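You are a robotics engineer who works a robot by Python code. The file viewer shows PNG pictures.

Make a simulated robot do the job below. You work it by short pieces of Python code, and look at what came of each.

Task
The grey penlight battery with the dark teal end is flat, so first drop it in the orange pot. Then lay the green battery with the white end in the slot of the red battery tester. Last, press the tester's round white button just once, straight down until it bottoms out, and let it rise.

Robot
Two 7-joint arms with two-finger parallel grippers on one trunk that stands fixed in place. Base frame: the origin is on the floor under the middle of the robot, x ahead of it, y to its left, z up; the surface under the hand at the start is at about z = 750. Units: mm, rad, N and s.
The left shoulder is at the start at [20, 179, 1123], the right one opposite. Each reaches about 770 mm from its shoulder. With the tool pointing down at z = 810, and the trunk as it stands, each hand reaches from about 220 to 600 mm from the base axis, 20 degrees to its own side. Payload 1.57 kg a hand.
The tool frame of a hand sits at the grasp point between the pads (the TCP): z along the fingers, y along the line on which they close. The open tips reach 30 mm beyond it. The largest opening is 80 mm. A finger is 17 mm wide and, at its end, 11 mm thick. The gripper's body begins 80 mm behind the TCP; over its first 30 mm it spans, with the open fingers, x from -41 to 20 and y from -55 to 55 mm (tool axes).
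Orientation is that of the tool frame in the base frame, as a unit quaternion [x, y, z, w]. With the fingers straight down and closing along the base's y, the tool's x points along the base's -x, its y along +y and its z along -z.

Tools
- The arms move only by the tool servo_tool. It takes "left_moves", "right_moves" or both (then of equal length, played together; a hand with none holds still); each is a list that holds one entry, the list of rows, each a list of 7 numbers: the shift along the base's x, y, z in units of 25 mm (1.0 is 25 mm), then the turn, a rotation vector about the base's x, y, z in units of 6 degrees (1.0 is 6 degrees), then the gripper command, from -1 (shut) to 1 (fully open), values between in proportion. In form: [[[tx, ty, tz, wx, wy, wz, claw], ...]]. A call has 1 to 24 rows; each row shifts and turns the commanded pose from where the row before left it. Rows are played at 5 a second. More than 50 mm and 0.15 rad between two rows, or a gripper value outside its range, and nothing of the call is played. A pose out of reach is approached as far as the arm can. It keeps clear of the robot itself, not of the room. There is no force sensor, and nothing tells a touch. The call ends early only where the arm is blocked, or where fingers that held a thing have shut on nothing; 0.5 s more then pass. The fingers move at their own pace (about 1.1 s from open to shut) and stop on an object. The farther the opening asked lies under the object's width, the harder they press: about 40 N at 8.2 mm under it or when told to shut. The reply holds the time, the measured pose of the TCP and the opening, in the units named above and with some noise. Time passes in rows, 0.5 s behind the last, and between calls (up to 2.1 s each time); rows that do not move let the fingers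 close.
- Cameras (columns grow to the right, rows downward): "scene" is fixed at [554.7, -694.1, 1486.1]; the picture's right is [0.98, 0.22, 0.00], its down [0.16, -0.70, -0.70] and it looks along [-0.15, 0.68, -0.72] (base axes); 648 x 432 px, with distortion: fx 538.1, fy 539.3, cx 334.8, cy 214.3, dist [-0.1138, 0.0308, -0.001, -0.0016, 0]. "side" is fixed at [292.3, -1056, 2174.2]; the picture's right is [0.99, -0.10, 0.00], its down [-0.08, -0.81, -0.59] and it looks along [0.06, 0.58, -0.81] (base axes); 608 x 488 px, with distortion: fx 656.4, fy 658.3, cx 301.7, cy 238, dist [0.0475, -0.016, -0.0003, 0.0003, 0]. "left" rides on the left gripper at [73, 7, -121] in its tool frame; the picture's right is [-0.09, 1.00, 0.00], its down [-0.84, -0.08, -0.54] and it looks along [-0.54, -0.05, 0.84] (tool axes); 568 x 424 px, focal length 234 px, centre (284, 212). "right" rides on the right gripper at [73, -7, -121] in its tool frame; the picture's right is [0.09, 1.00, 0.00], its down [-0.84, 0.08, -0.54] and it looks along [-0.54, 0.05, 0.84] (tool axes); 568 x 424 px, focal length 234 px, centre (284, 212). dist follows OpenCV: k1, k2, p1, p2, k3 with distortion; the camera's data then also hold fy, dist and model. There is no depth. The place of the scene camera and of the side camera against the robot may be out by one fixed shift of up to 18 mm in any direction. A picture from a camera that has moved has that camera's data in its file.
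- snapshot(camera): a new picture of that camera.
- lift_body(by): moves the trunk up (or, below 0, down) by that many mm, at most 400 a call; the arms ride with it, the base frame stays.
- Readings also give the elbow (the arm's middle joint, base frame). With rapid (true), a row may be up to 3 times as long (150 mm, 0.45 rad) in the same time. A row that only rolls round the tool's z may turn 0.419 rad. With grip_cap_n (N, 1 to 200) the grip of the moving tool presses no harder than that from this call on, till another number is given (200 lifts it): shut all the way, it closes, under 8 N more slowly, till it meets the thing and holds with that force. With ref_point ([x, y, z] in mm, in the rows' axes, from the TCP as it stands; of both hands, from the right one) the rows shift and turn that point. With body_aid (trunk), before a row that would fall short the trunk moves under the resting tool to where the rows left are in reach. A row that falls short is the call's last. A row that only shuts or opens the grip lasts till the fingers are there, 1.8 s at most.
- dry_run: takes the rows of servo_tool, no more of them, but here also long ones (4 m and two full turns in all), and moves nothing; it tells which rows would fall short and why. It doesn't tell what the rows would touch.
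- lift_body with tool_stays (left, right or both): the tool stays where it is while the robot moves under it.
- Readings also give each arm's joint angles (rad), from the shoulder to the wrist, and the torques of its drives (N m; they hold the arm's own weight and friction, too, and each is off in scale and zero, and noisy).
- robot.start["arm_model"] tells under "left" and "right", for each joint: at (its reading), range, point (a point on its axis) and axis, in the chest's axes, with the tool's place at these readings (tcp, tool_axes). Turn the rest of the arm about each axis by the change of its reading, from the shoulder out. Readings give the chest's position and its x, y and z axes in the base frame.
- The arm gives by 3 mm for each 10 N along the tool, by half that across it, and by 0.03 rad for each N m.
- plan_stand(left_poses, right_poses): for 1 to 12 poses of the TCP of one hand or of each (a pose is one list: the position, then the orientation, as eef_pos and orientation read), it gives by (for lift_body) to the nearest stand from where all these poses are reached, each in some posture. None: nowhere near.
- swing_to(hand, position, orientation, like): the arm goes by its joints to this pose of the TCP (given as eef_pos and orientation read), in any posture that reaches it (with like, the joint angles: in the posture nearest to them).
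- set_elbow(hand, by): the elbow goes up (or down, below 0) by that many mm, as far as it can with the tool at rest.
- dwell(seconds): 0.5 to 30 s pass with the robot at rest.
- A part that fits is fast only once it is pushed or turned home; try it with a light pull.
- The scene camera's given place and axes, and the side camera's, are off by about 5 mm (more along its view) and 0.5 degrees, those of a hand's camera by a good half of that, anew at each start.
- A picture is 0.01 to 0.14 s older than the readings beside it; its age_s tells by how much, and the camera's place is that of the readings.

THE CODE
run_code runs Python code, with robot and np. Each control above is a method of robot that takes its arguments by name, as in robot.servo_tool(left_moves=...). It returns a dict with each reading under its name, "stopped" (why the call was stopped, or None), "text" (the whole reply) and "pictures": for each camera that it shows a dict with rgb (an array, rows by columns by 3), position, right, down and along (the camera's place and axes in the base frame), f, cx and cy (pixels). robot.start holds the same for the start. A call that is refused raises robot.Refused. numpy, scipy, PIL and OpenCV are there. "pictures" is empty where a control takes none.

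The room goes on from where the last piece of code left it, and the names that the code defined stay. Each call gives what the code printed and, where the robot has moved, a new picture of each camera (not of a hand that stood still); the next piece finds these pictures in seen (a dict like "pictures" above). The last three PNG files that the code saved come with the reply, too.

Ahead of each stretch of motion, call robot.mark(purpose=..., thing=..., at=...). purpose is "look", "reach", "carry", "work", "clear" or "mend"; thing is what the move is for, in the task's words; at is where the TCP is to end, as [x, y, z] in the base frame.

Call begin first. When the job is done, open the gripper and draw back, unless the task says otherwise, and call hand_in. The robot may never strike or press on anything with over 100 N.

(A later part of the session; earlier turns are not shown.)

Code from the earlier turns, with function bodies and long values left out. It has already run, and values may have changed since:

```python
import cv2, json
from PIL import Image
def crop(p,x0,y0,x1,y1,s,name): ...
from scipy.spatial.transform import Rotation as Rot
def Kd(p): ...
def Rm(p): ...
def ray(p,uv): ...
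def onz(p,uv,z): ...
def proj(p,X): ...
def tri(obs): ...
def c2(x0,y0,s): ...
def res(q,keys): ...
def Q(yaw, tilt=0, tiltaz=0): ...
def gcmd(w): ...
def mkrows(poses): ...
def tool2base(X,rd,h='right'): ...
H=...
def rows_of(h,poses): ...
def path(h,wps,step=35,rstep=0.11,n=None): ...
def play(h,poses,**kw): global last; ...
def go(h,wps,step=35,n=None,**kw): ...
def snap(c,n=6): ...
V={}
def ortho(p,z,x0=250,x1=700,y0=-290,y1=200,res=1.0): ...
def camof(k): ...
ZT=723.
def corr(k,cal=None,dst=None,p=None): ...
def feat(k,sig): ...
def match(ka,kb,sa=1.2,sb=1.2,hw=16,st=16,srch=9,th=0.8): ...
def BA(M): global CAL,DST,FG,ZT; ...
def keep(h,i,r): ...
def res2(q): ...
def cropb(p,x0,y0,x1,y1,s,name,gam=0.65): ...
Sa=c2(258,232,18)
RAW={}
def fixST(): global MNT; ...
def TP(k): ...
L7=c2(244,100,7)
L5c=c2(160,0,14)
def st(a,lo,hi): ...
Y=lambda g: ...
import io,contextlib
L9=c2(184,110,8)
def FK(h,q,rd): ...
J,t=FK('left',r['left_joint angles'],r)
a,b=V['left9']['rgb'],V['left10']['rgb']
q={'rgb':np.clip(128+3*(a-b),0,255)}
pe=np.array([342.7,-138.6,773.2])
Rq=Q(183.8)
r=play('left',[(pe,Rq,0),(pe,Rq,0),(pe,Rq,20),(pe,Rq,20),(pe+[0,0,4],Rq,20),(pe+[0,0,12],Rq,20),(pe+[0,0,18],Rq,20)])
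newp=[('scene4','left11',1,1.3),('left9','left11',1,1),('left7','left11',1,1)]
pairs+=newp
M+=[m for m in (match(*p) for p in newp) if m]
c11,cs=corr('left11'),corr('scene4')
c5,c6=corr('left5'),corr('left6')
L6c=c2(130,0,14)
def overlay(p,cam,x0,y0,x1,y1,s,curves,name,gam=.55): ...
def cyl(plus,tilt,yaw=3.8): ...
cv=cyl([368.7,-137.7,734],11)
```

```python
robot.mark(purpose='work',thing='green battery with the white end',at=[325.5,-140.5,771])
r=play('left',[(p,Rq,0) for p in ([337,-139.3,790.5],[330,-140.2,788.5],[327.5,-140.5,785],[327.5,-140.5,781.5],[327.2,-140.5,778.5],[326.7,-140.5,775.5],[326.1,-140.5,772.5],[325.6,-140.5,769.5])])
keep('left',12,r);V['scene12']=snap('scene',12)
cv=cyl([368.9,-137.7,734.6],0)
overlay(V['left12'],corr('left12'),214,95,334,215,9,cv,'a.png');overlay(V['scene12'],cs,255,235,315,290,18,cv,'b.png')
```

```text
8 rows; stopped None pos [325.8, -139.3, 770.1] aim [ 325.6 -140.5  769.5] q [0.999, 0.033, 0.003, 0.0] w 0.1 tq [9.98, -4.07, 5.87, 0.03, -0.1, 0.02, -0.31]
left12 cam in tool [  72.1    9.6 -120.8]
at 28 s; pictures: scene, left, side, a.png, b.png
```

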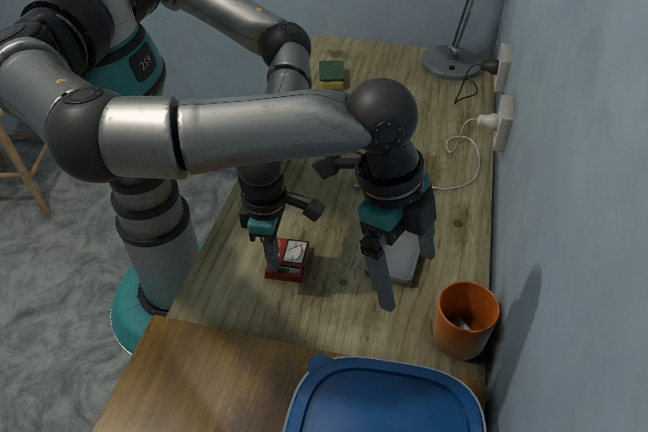

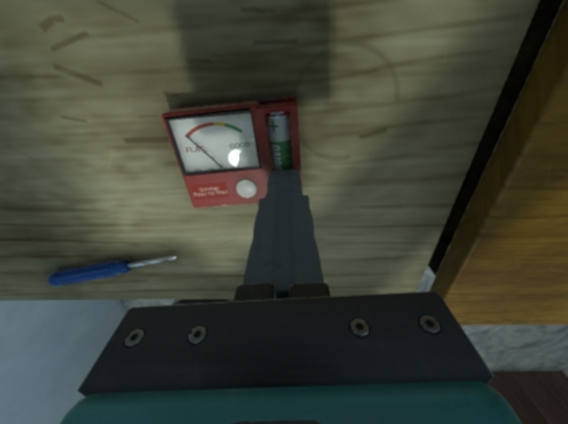

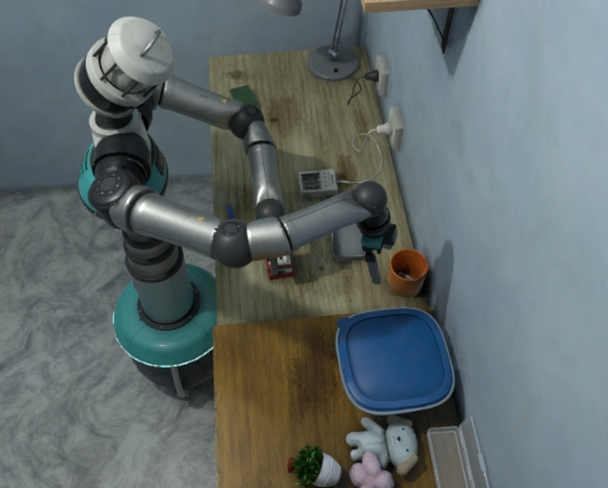

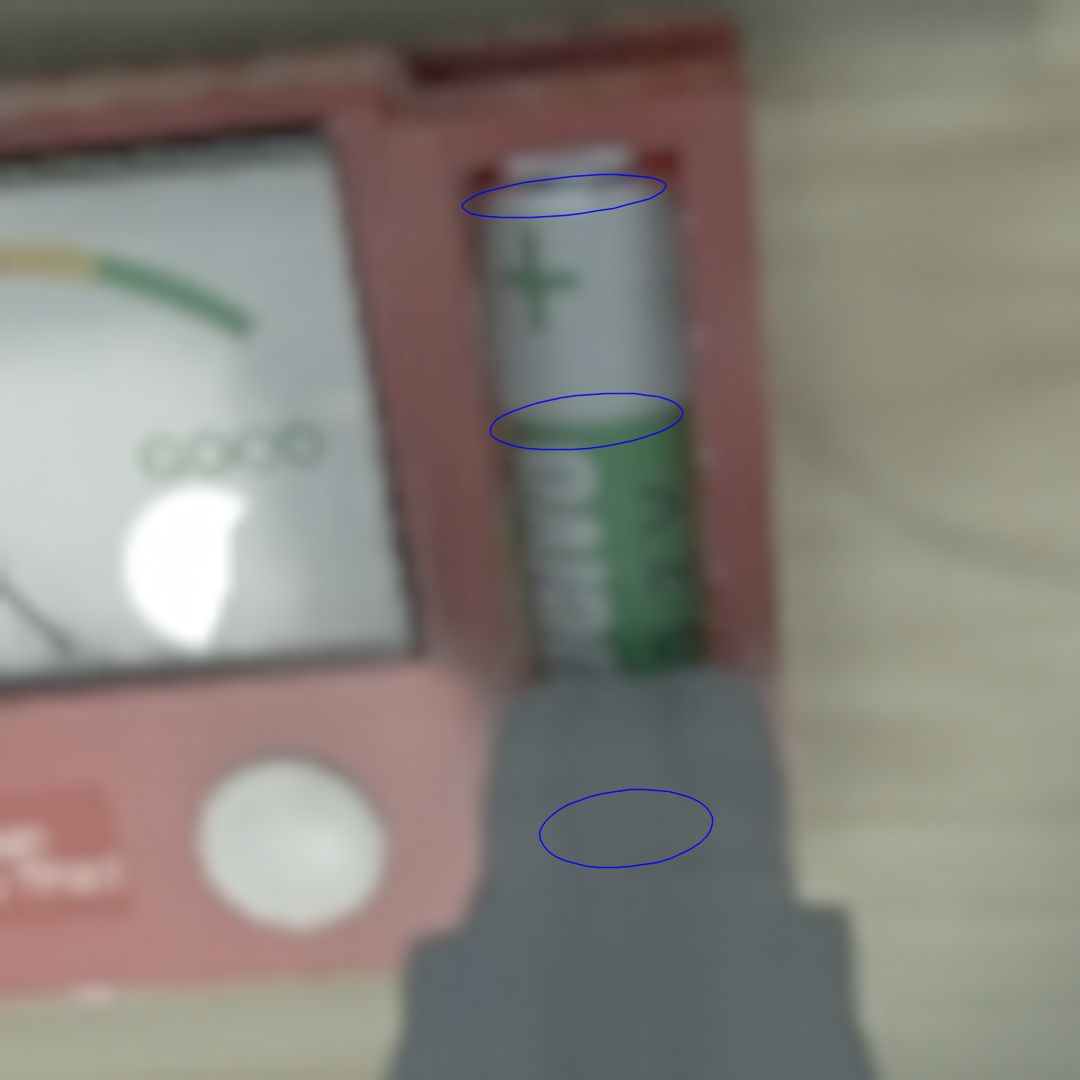

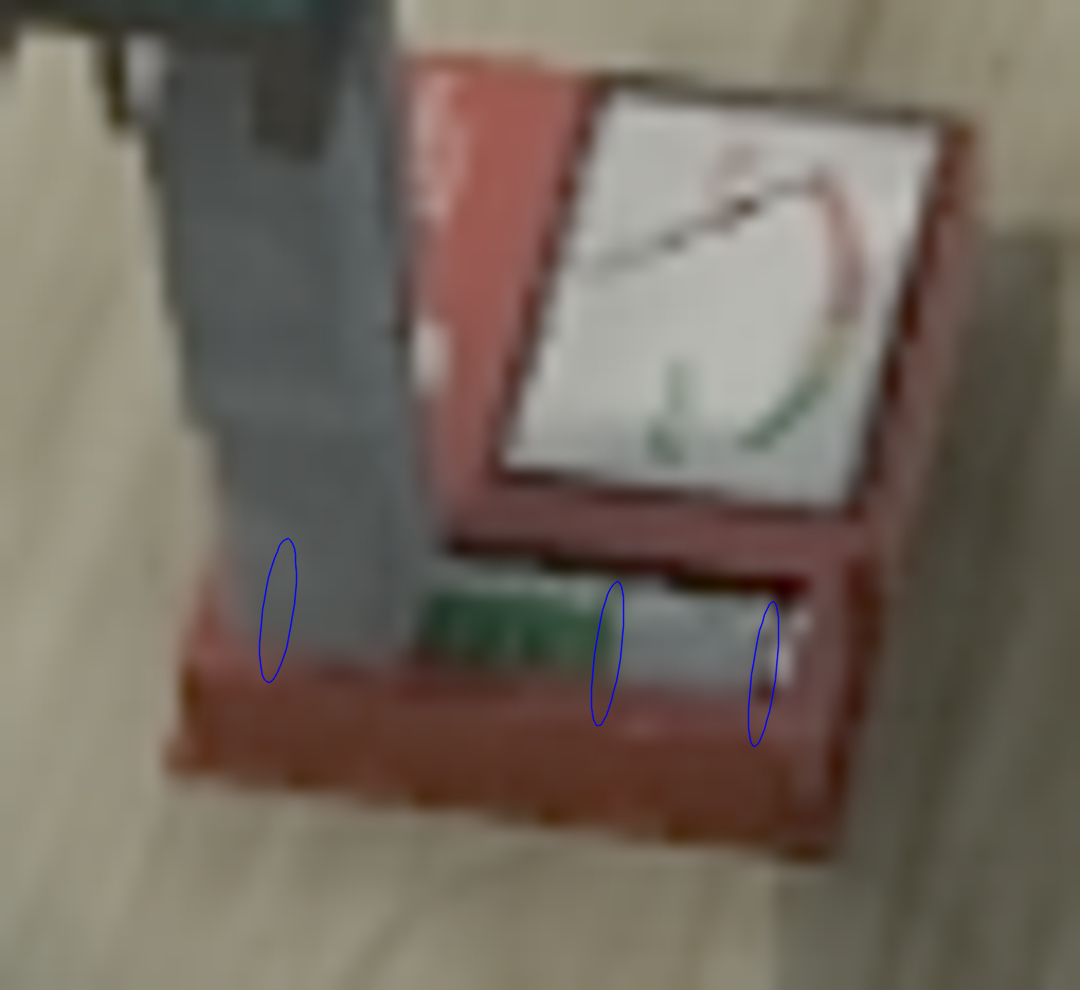

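```python
def upd(k,others=('left9','left7')):
    global M,pairs
    fixST();newp=[('scene4',k,1,1.3)]+[(o,k,1,1) for o in others];pairs+=newp
    with contextlib.redirect_stdout(io.StringIO()):
        M+=[m for m in (match(*p) for p in newp) if m];BA(M)
    print(k,TP(k)[0].round(2).tolist(),(TP(k)[1]*Q(0).inv()).as_euler('zyx',degrees=True).round(2).tolist(),'ZT',round(ZT,2))
upd('left12')
c12=corr('left12');cs=corr('scene4');c7=corr('left7');L12=c2(214,95,9)
print('yellow/green',onz(c12,L12(98,270),739.9),onz(c7,L7(580,637),739.9),onz(corr('left9'),L9(406,287),739.9))
for z in(739,741,742,743,744,745): print(z,onz(c12,L12(291,845),z),onz(c7,L7(532,274),z),onz(cs,Sa(310,410),z))
outs=[]
for k in('left7','left12','scene4','left0'):
    o=ortho(corr(k),741.2,304,336,-129,-97,0.07)
    outs.append(np.clip(255*(np.clip(o,0,255)/220)**0.8,0,255))
Image.fromarray(np.vstack([np.hstack(outs[:2]),np.hstack(outs[2:])]).astype(np.uint8)).save('a.png')
outs=[]
for k in('scene12','left12'):
    o=ortho(corr(k),739,305,380,-155,-120,0.07)
    outs.append(np.clip(255*(np.clip(o,0,255)/160)**0.6,0,255))
Image.fromarray(np.vstack(outs).astype(np.uint8)).save('b.png')
```

```text
left12 [324.95, -140.99, 770.26] [-176.25, -0.38, 0.06] ZT 720.43
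yellow/green [ 363.8 -104.6  739.9] [ 363.2 -104.6  739.9] [ 363.1 -104.8  739.9]
739 [ 319.3 -113.   739. ] [ 320.1 -113.1  739. ] [ 318.9 -111.5  739. ]
741 [ 320.3 -113.4  741. ] [ 319.6 -113.3  741. ] [ 319.5 -113.1  741. ]
742 [ 320.8 -113.6  742. ] [ 319.3 -113.5  742. ] [ 319.9 -113.9  742. ]
743 [ 321.3 -113.8  743. ] [ 319.  -113.6  743. ] [ 320.2 -114.7  743. ]
744 [ 321.8 -114.   744. ] [ 318.7 -113.8  744. ] [ 320.5 -115.5  744. ]
745 [ 322.3 -114.2  745. ] [ 318.5 -113.9  745. ] [ 320.9 -116.3  745. ]
at 28 s; pictures: a.png, b.png
```

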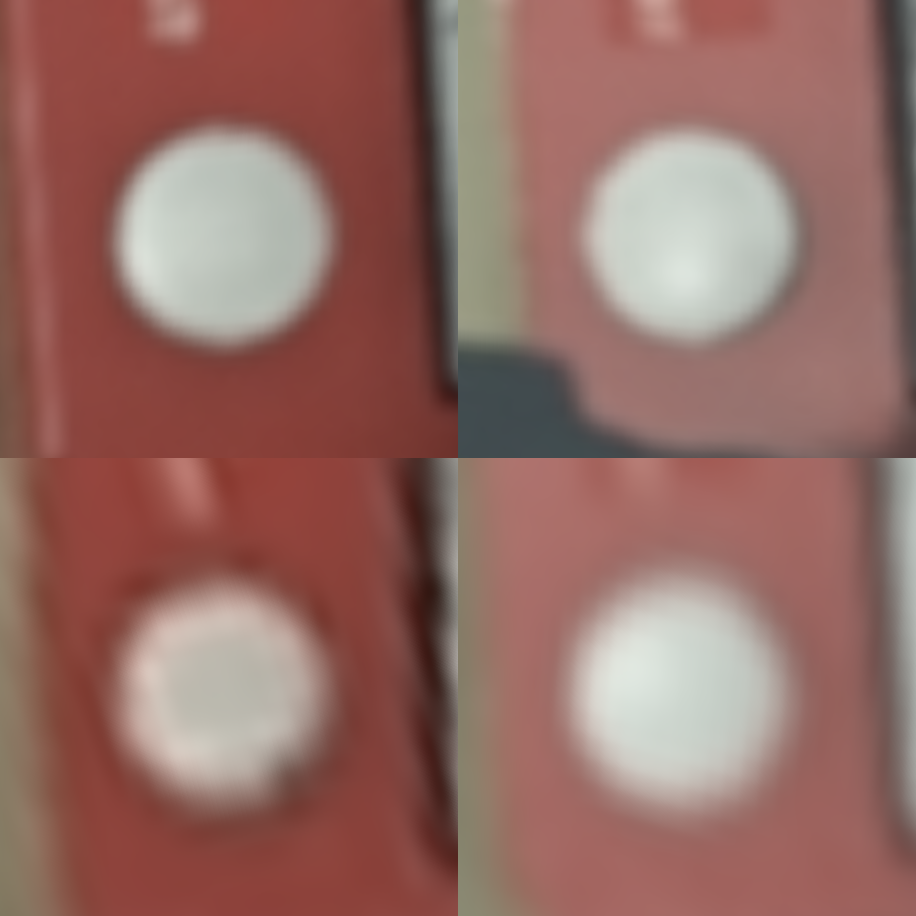

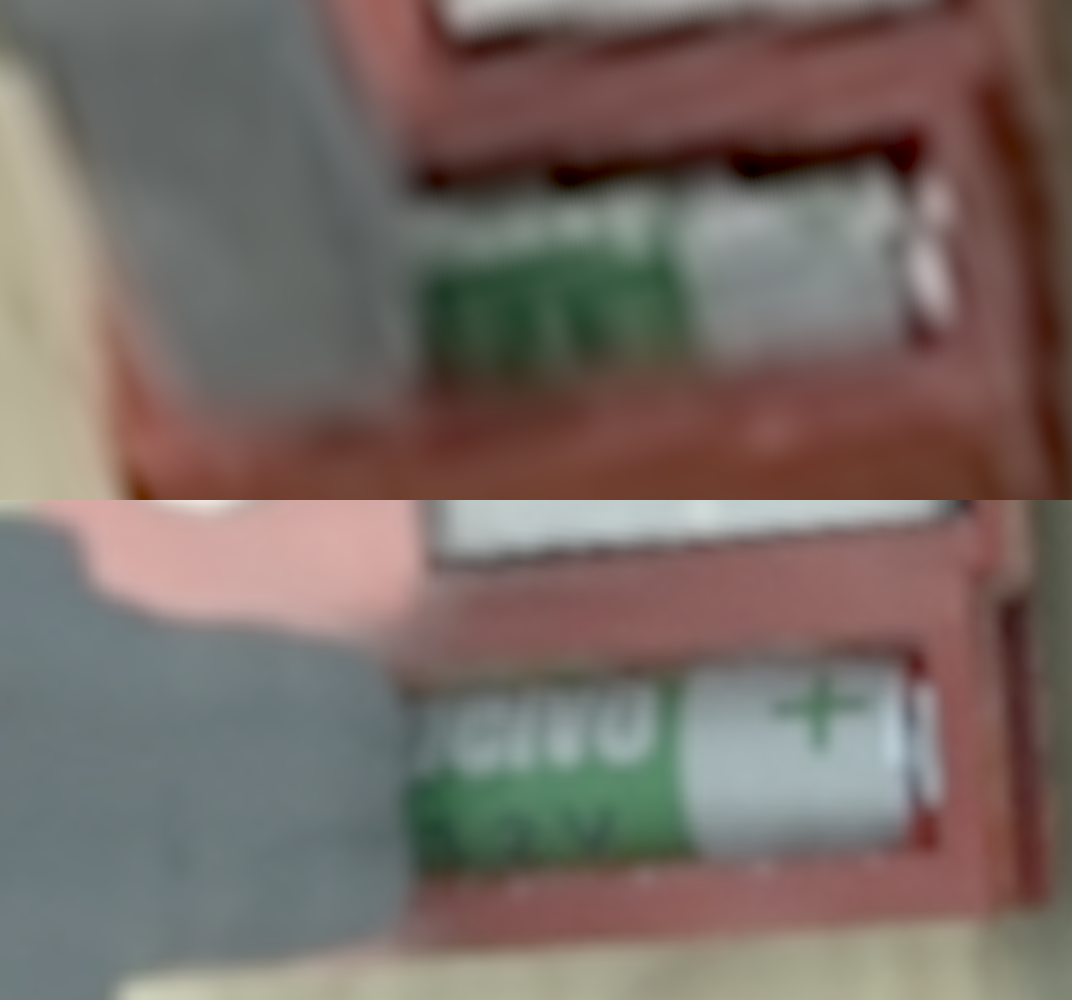

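```python
robot.mark(purpose='reach',thing="tester's round white button",at=[320.4,-113.2,780])
r=go('left',[([325,-138,781],Rq,0),([322.5,-124,785],Rq,0),([320.4,-113.2,780.5],Rq,0)],n=6)
keep('left',13,r);V['scene13']=snap('scene',12);upd('left13')
cropb(V['left13'],224,90,354,220,8,'a.png',.55);cropb(V['scene13'],255,230,315,290,17,'b.png',.55)
```

```text
6 rows; stopped None pos [320.1, -113.3, 780.8] aim [ 320.4 -113.2  780.5] q [0.999, 0.033, 0.003, 0.001] w 0.1 tq [10.33, -3.34, 6.13, 0.77, -0.08, 0.14, -0.25]
left13 cam in tool [  73.6    7.7 -120.5]
left13 [319.84, -113.68, 780.75] [-176.25, -0.36, 0.01] ZT 720.34
at 30 s; pictures: scene, left, side, a.png, b.png
```

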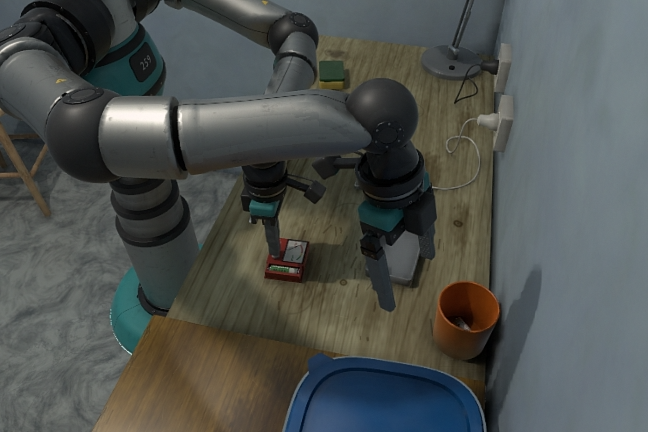

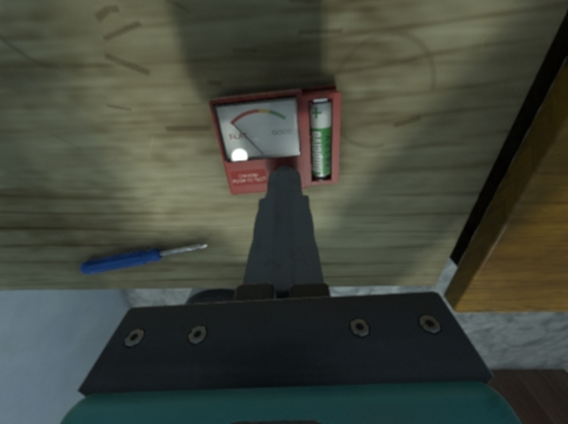

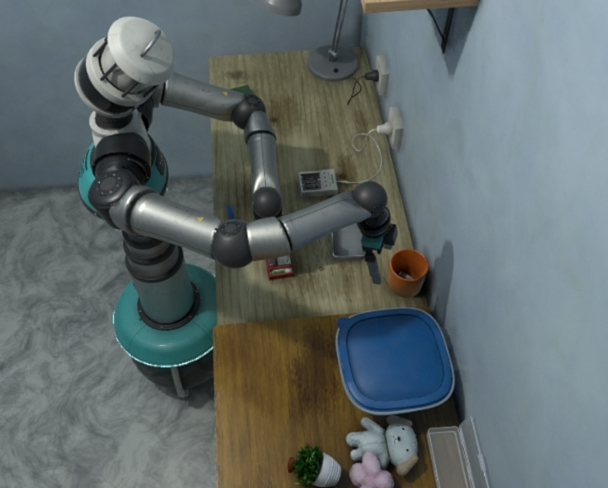

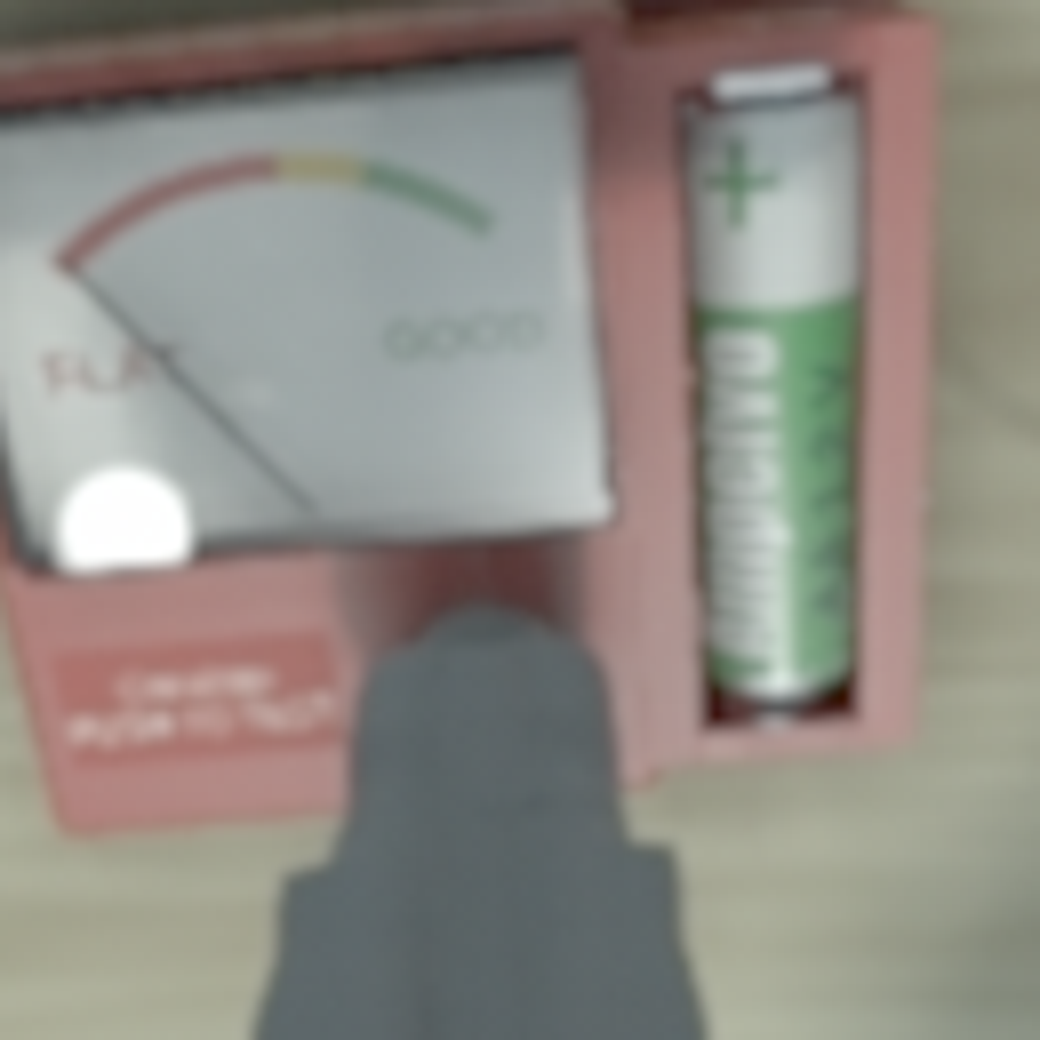

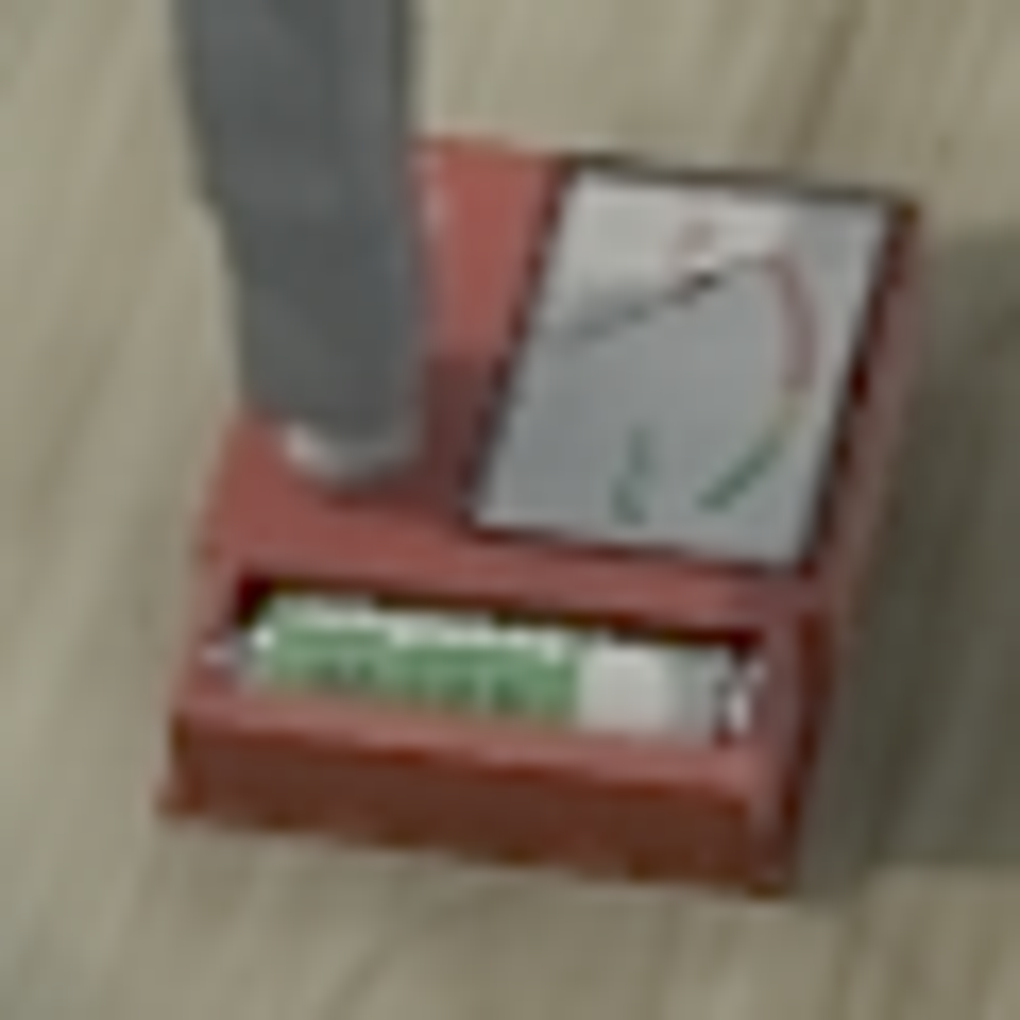

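```python
robot.mark(purpose='work',thing="tester's round white button",at=[320.4,-113.2,769.5])
r=play('left',[([320.4,-113.2,z],Rq,0) for z in(777,774,771.5,769,766.5,764.5)])
keep('left',14,r);V['scene14']=snap('scene',12);upd('left14',('left13','left12'))
cropb(V['left14'],214,90,354,220,8,'a.png',.55);cropb(V['scene14'],255,230,315,290,17,'b.png',.55)
```

```text
6 rows; stopped None pos [322.2, -112.2, 770.7] aim [ 320.4 -113.2  764.5] q [0.999, 0.032, 0.005, 0.001] w 0.1 tq [6.27, -3.24, 3.27, -0.9, -0.46, -0.59, -0.29]
left14 cam in tool [  71.5    8.8 -121.3]
left14 [320.31, -113.78, 770.33] [-176.31, -0.49, -0.02] ZT 720.38
at 31 s; pictures: scene, left, side, a.png, b.png
```

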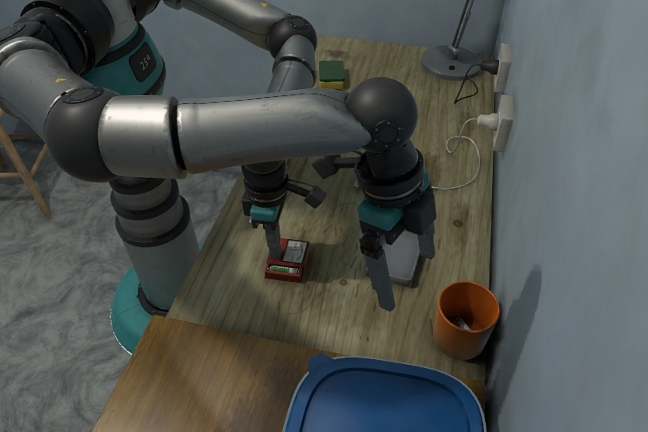

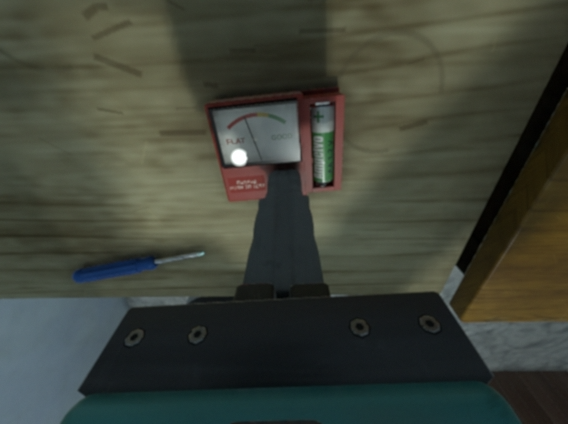

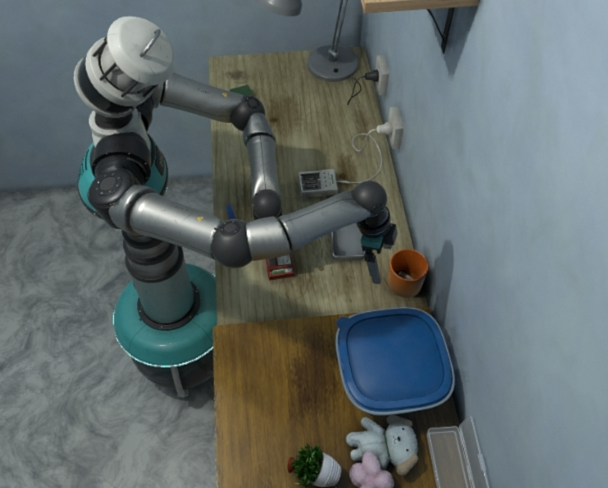

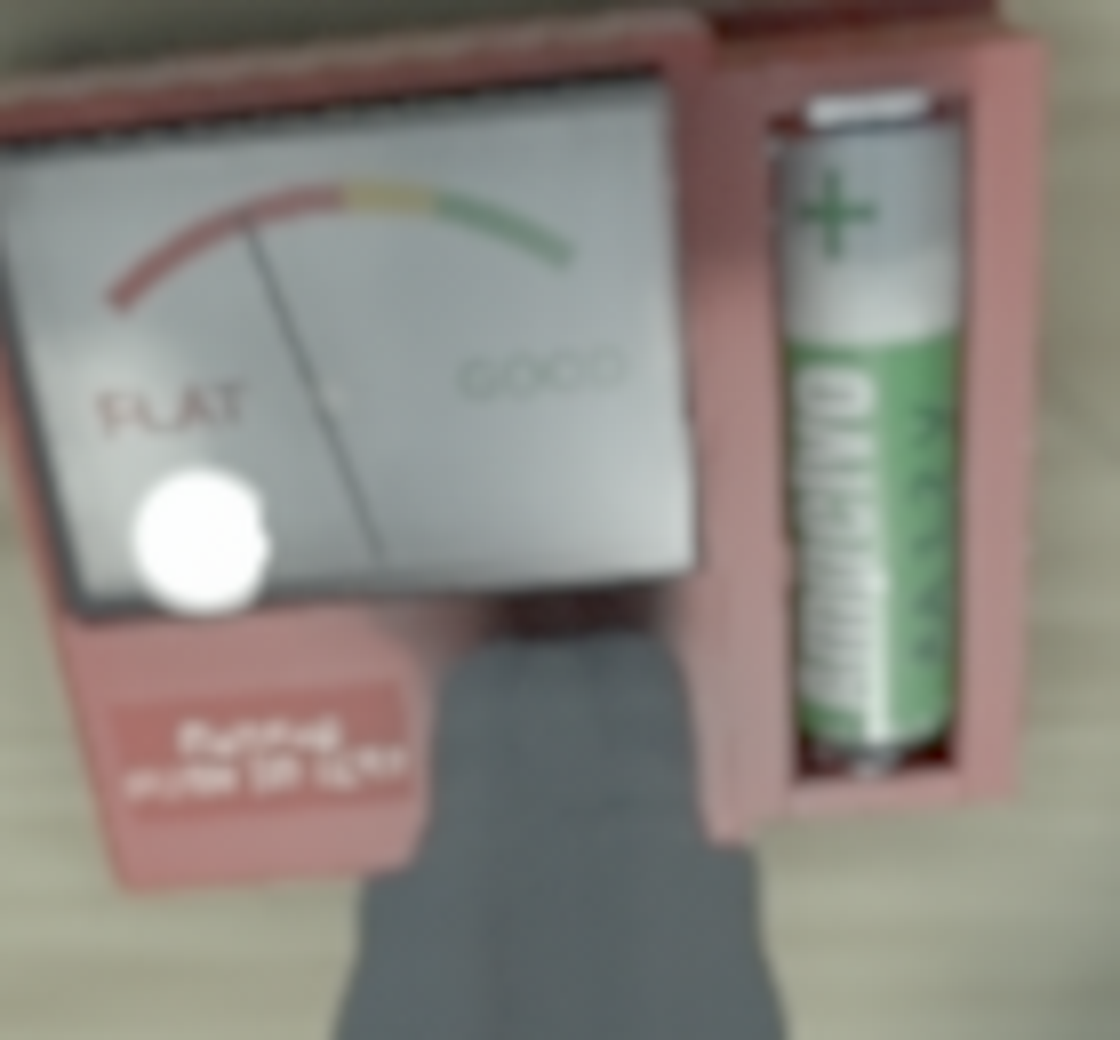

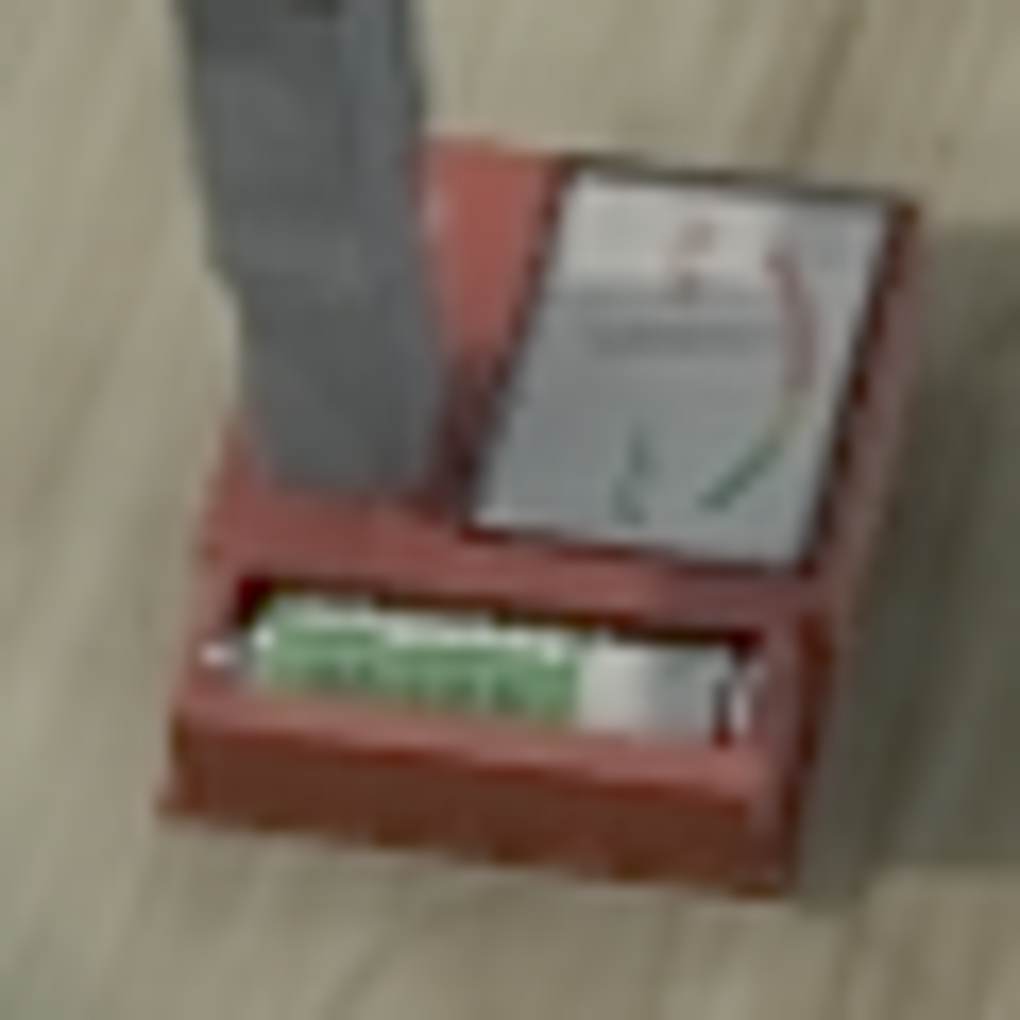

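```python
p=snap('left',6);cropb(p,214,90,354,220,6,'a.png',.55)
pt,Rt=TP('left14');cs=corr('scene4')
def box(zz): return pt+Rt.apply([[8.3,11,zz],[-8.3,11,zz],[-8.3,-11,zz],[8.3,-11,zz],[8.3,11,zz]])
overlay(V['scene14'],cs,262,242,292,268,32,[box(29.8)],'b.png')
pt,Rt=TP('left13')
overlay(V['scene13'],cs,262,242,292,268,32,[box(29.8)],'c.png')
```

```text
at 31 s; pictures: a.png, b.png, c.png
```

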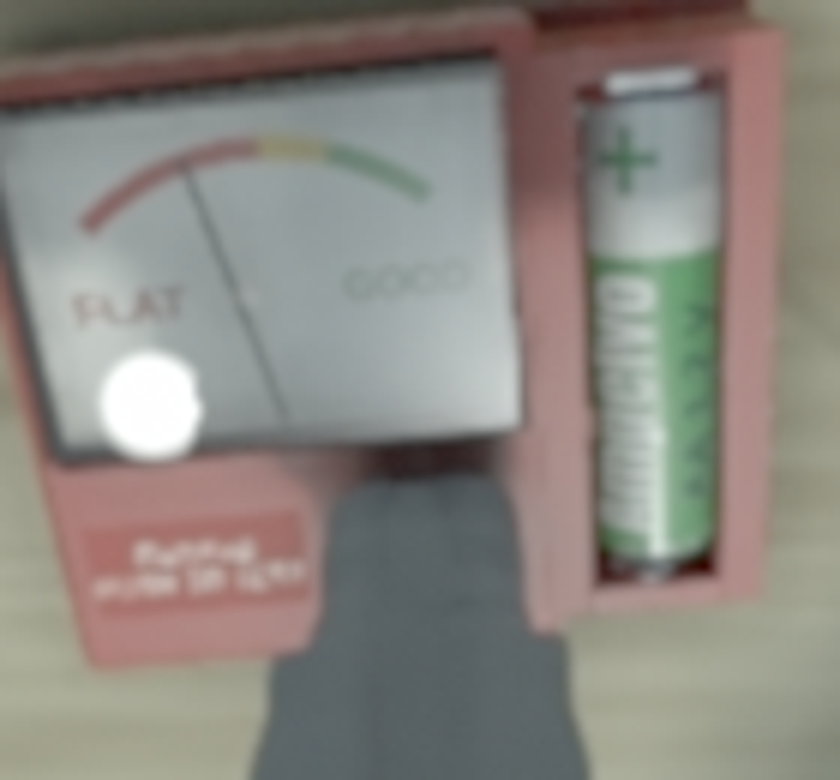

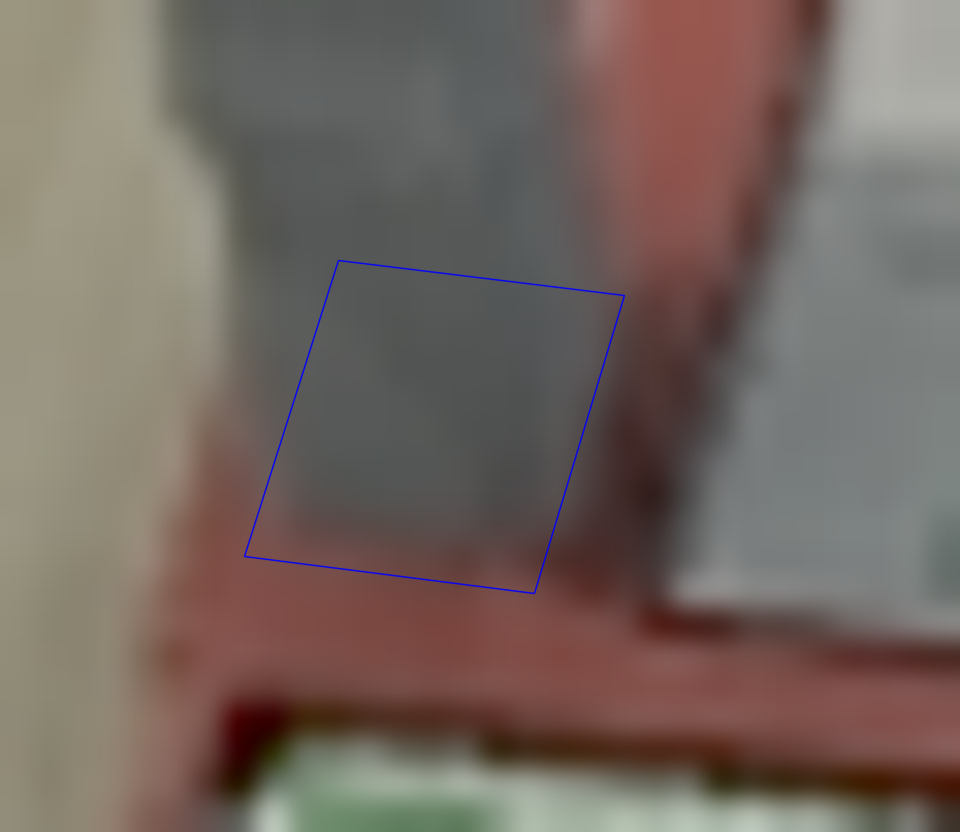

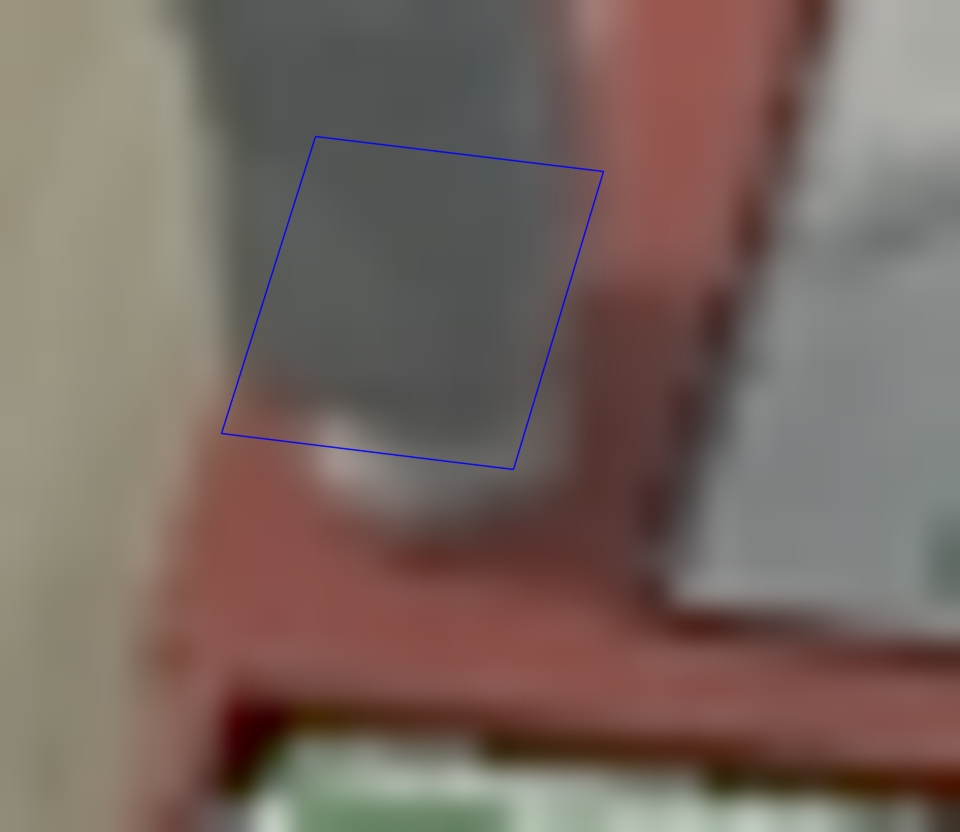

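```python
robot.mark(purpose='clear',thing="tester's round white button",at=[345,-50,900])
up=[([320.4,-113.2,z],Rq,0) for z in(770,778,792)]
sv=dict(H['left']);H['left'].update(p=np.array(up[-1][0]))
ps=up+path('left',[([325,-102,830],Rq,25),([345,-50,900],Rq,80)],step=28)
H['left']=sv
r=play('left',ps)
V['sceneE']=snap('scene',12);V['leftE']=snap('left',8)
cropb(V['sceneE'],258,232,316,286,16,'a.png',0.5);cropb(V['sceneE'],230,150,510,370,4,'b.png',.7)
crop({'rgb':np.clip(128+2*(V['sceneE']['rgb']-V['scene0']['rgb']),0,255)},130,0,560,432,2,'c.png')
```

```text
10 rows; stopped None pos [345.9, -50.1, 901.7] aim [345. -50. 900.] q [0.999, 0.033, 0.001, 0.002] w 80.3 tq [11.87, -1.96, 6.79, -0.89, 0.04, 0.21, -0.3]
at 34 s; pictures: scene, left, side, a.png, b.png, c.png
```

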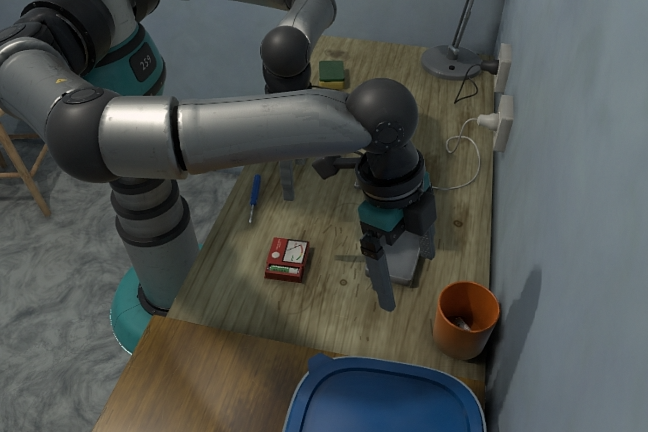

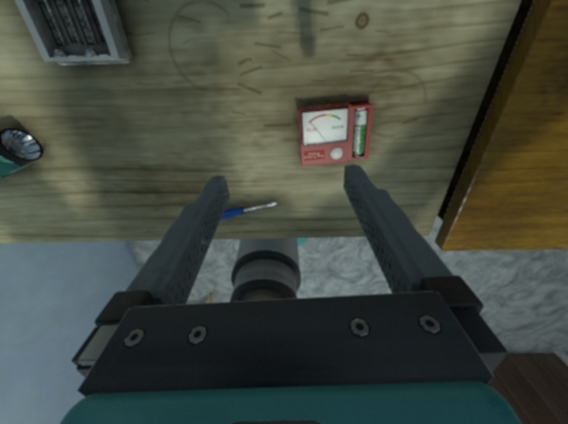

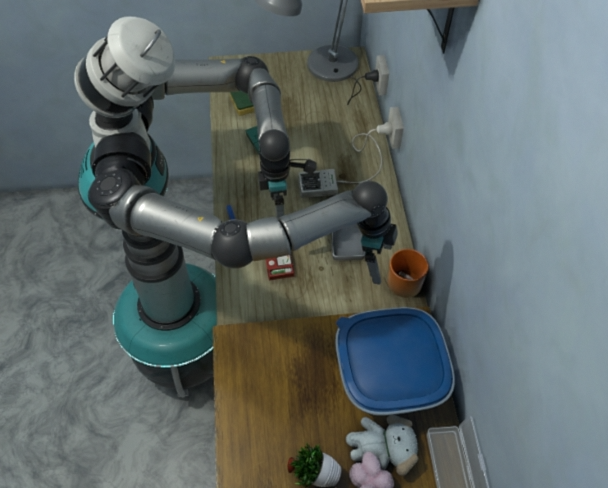

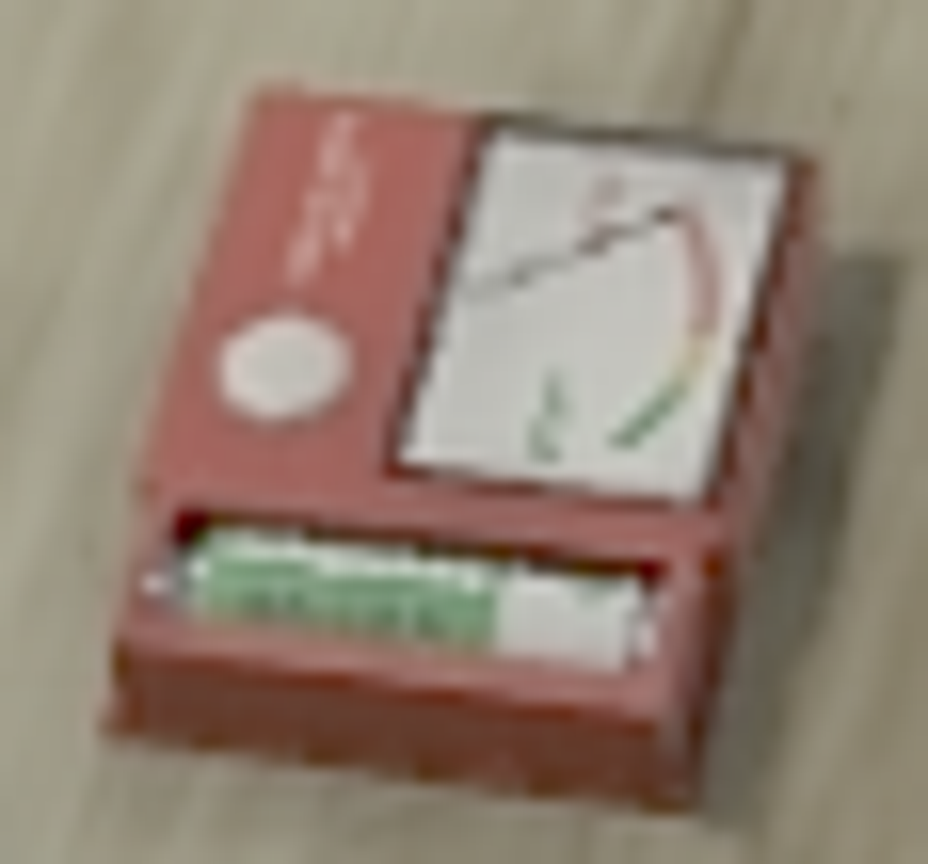

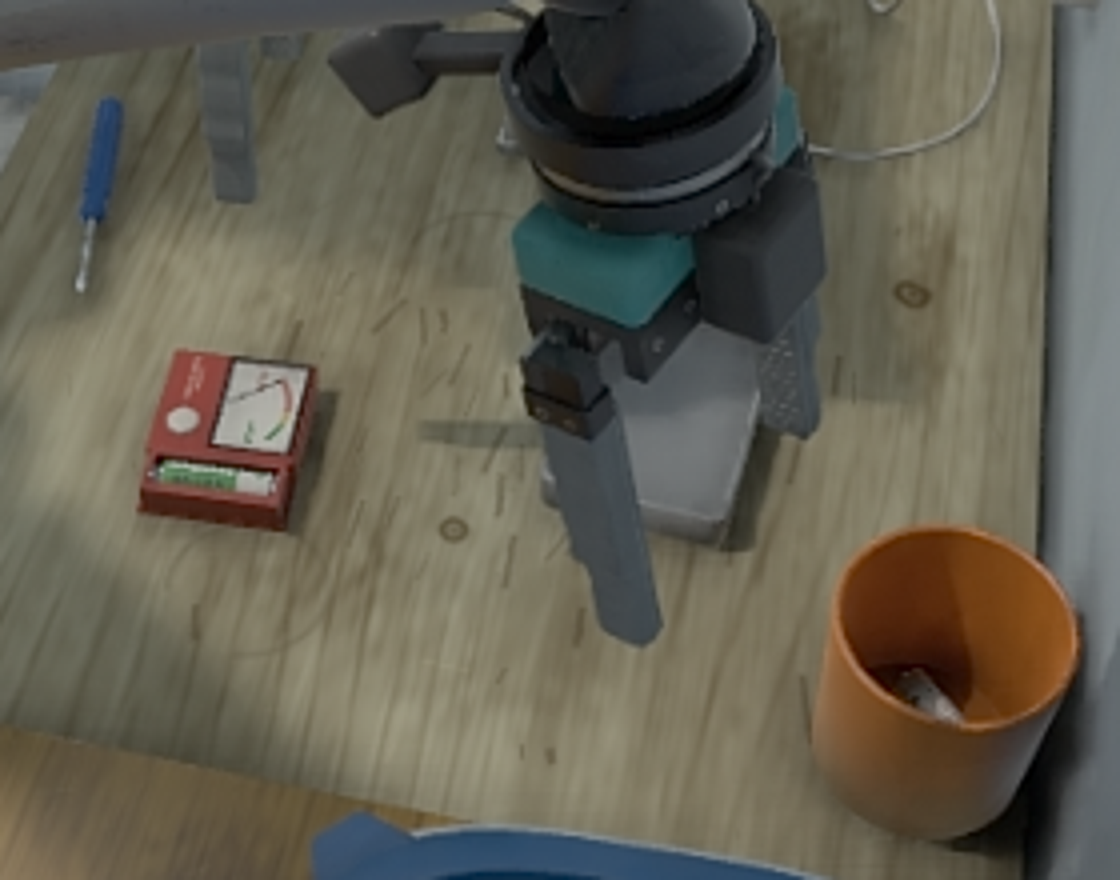

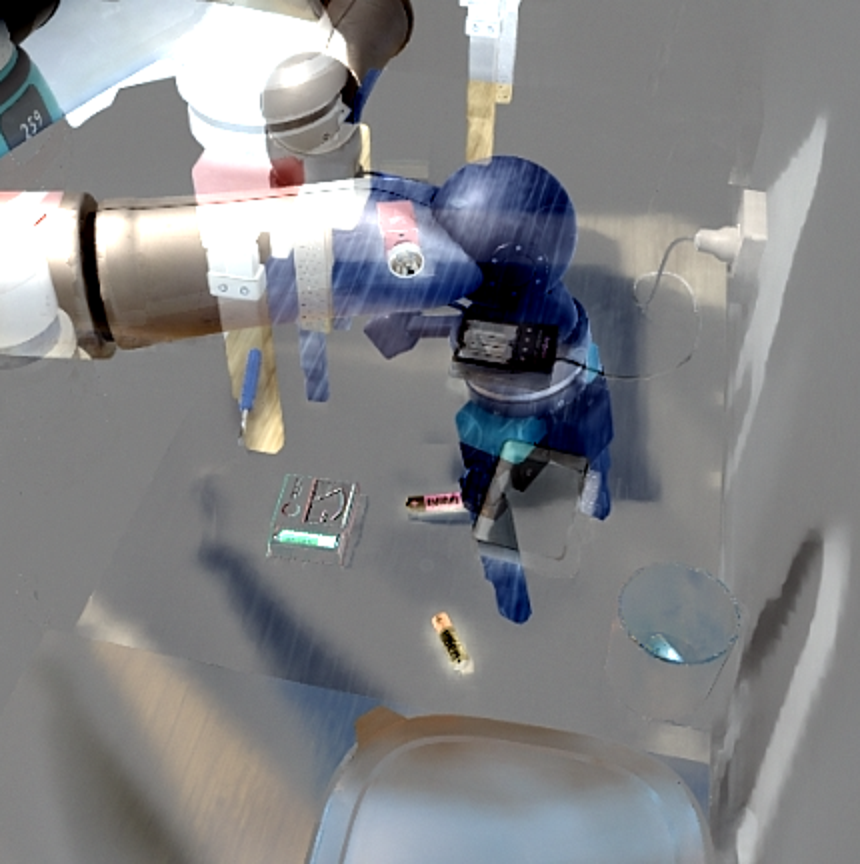

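Request:
hand_in()

```text
Handed in.
```

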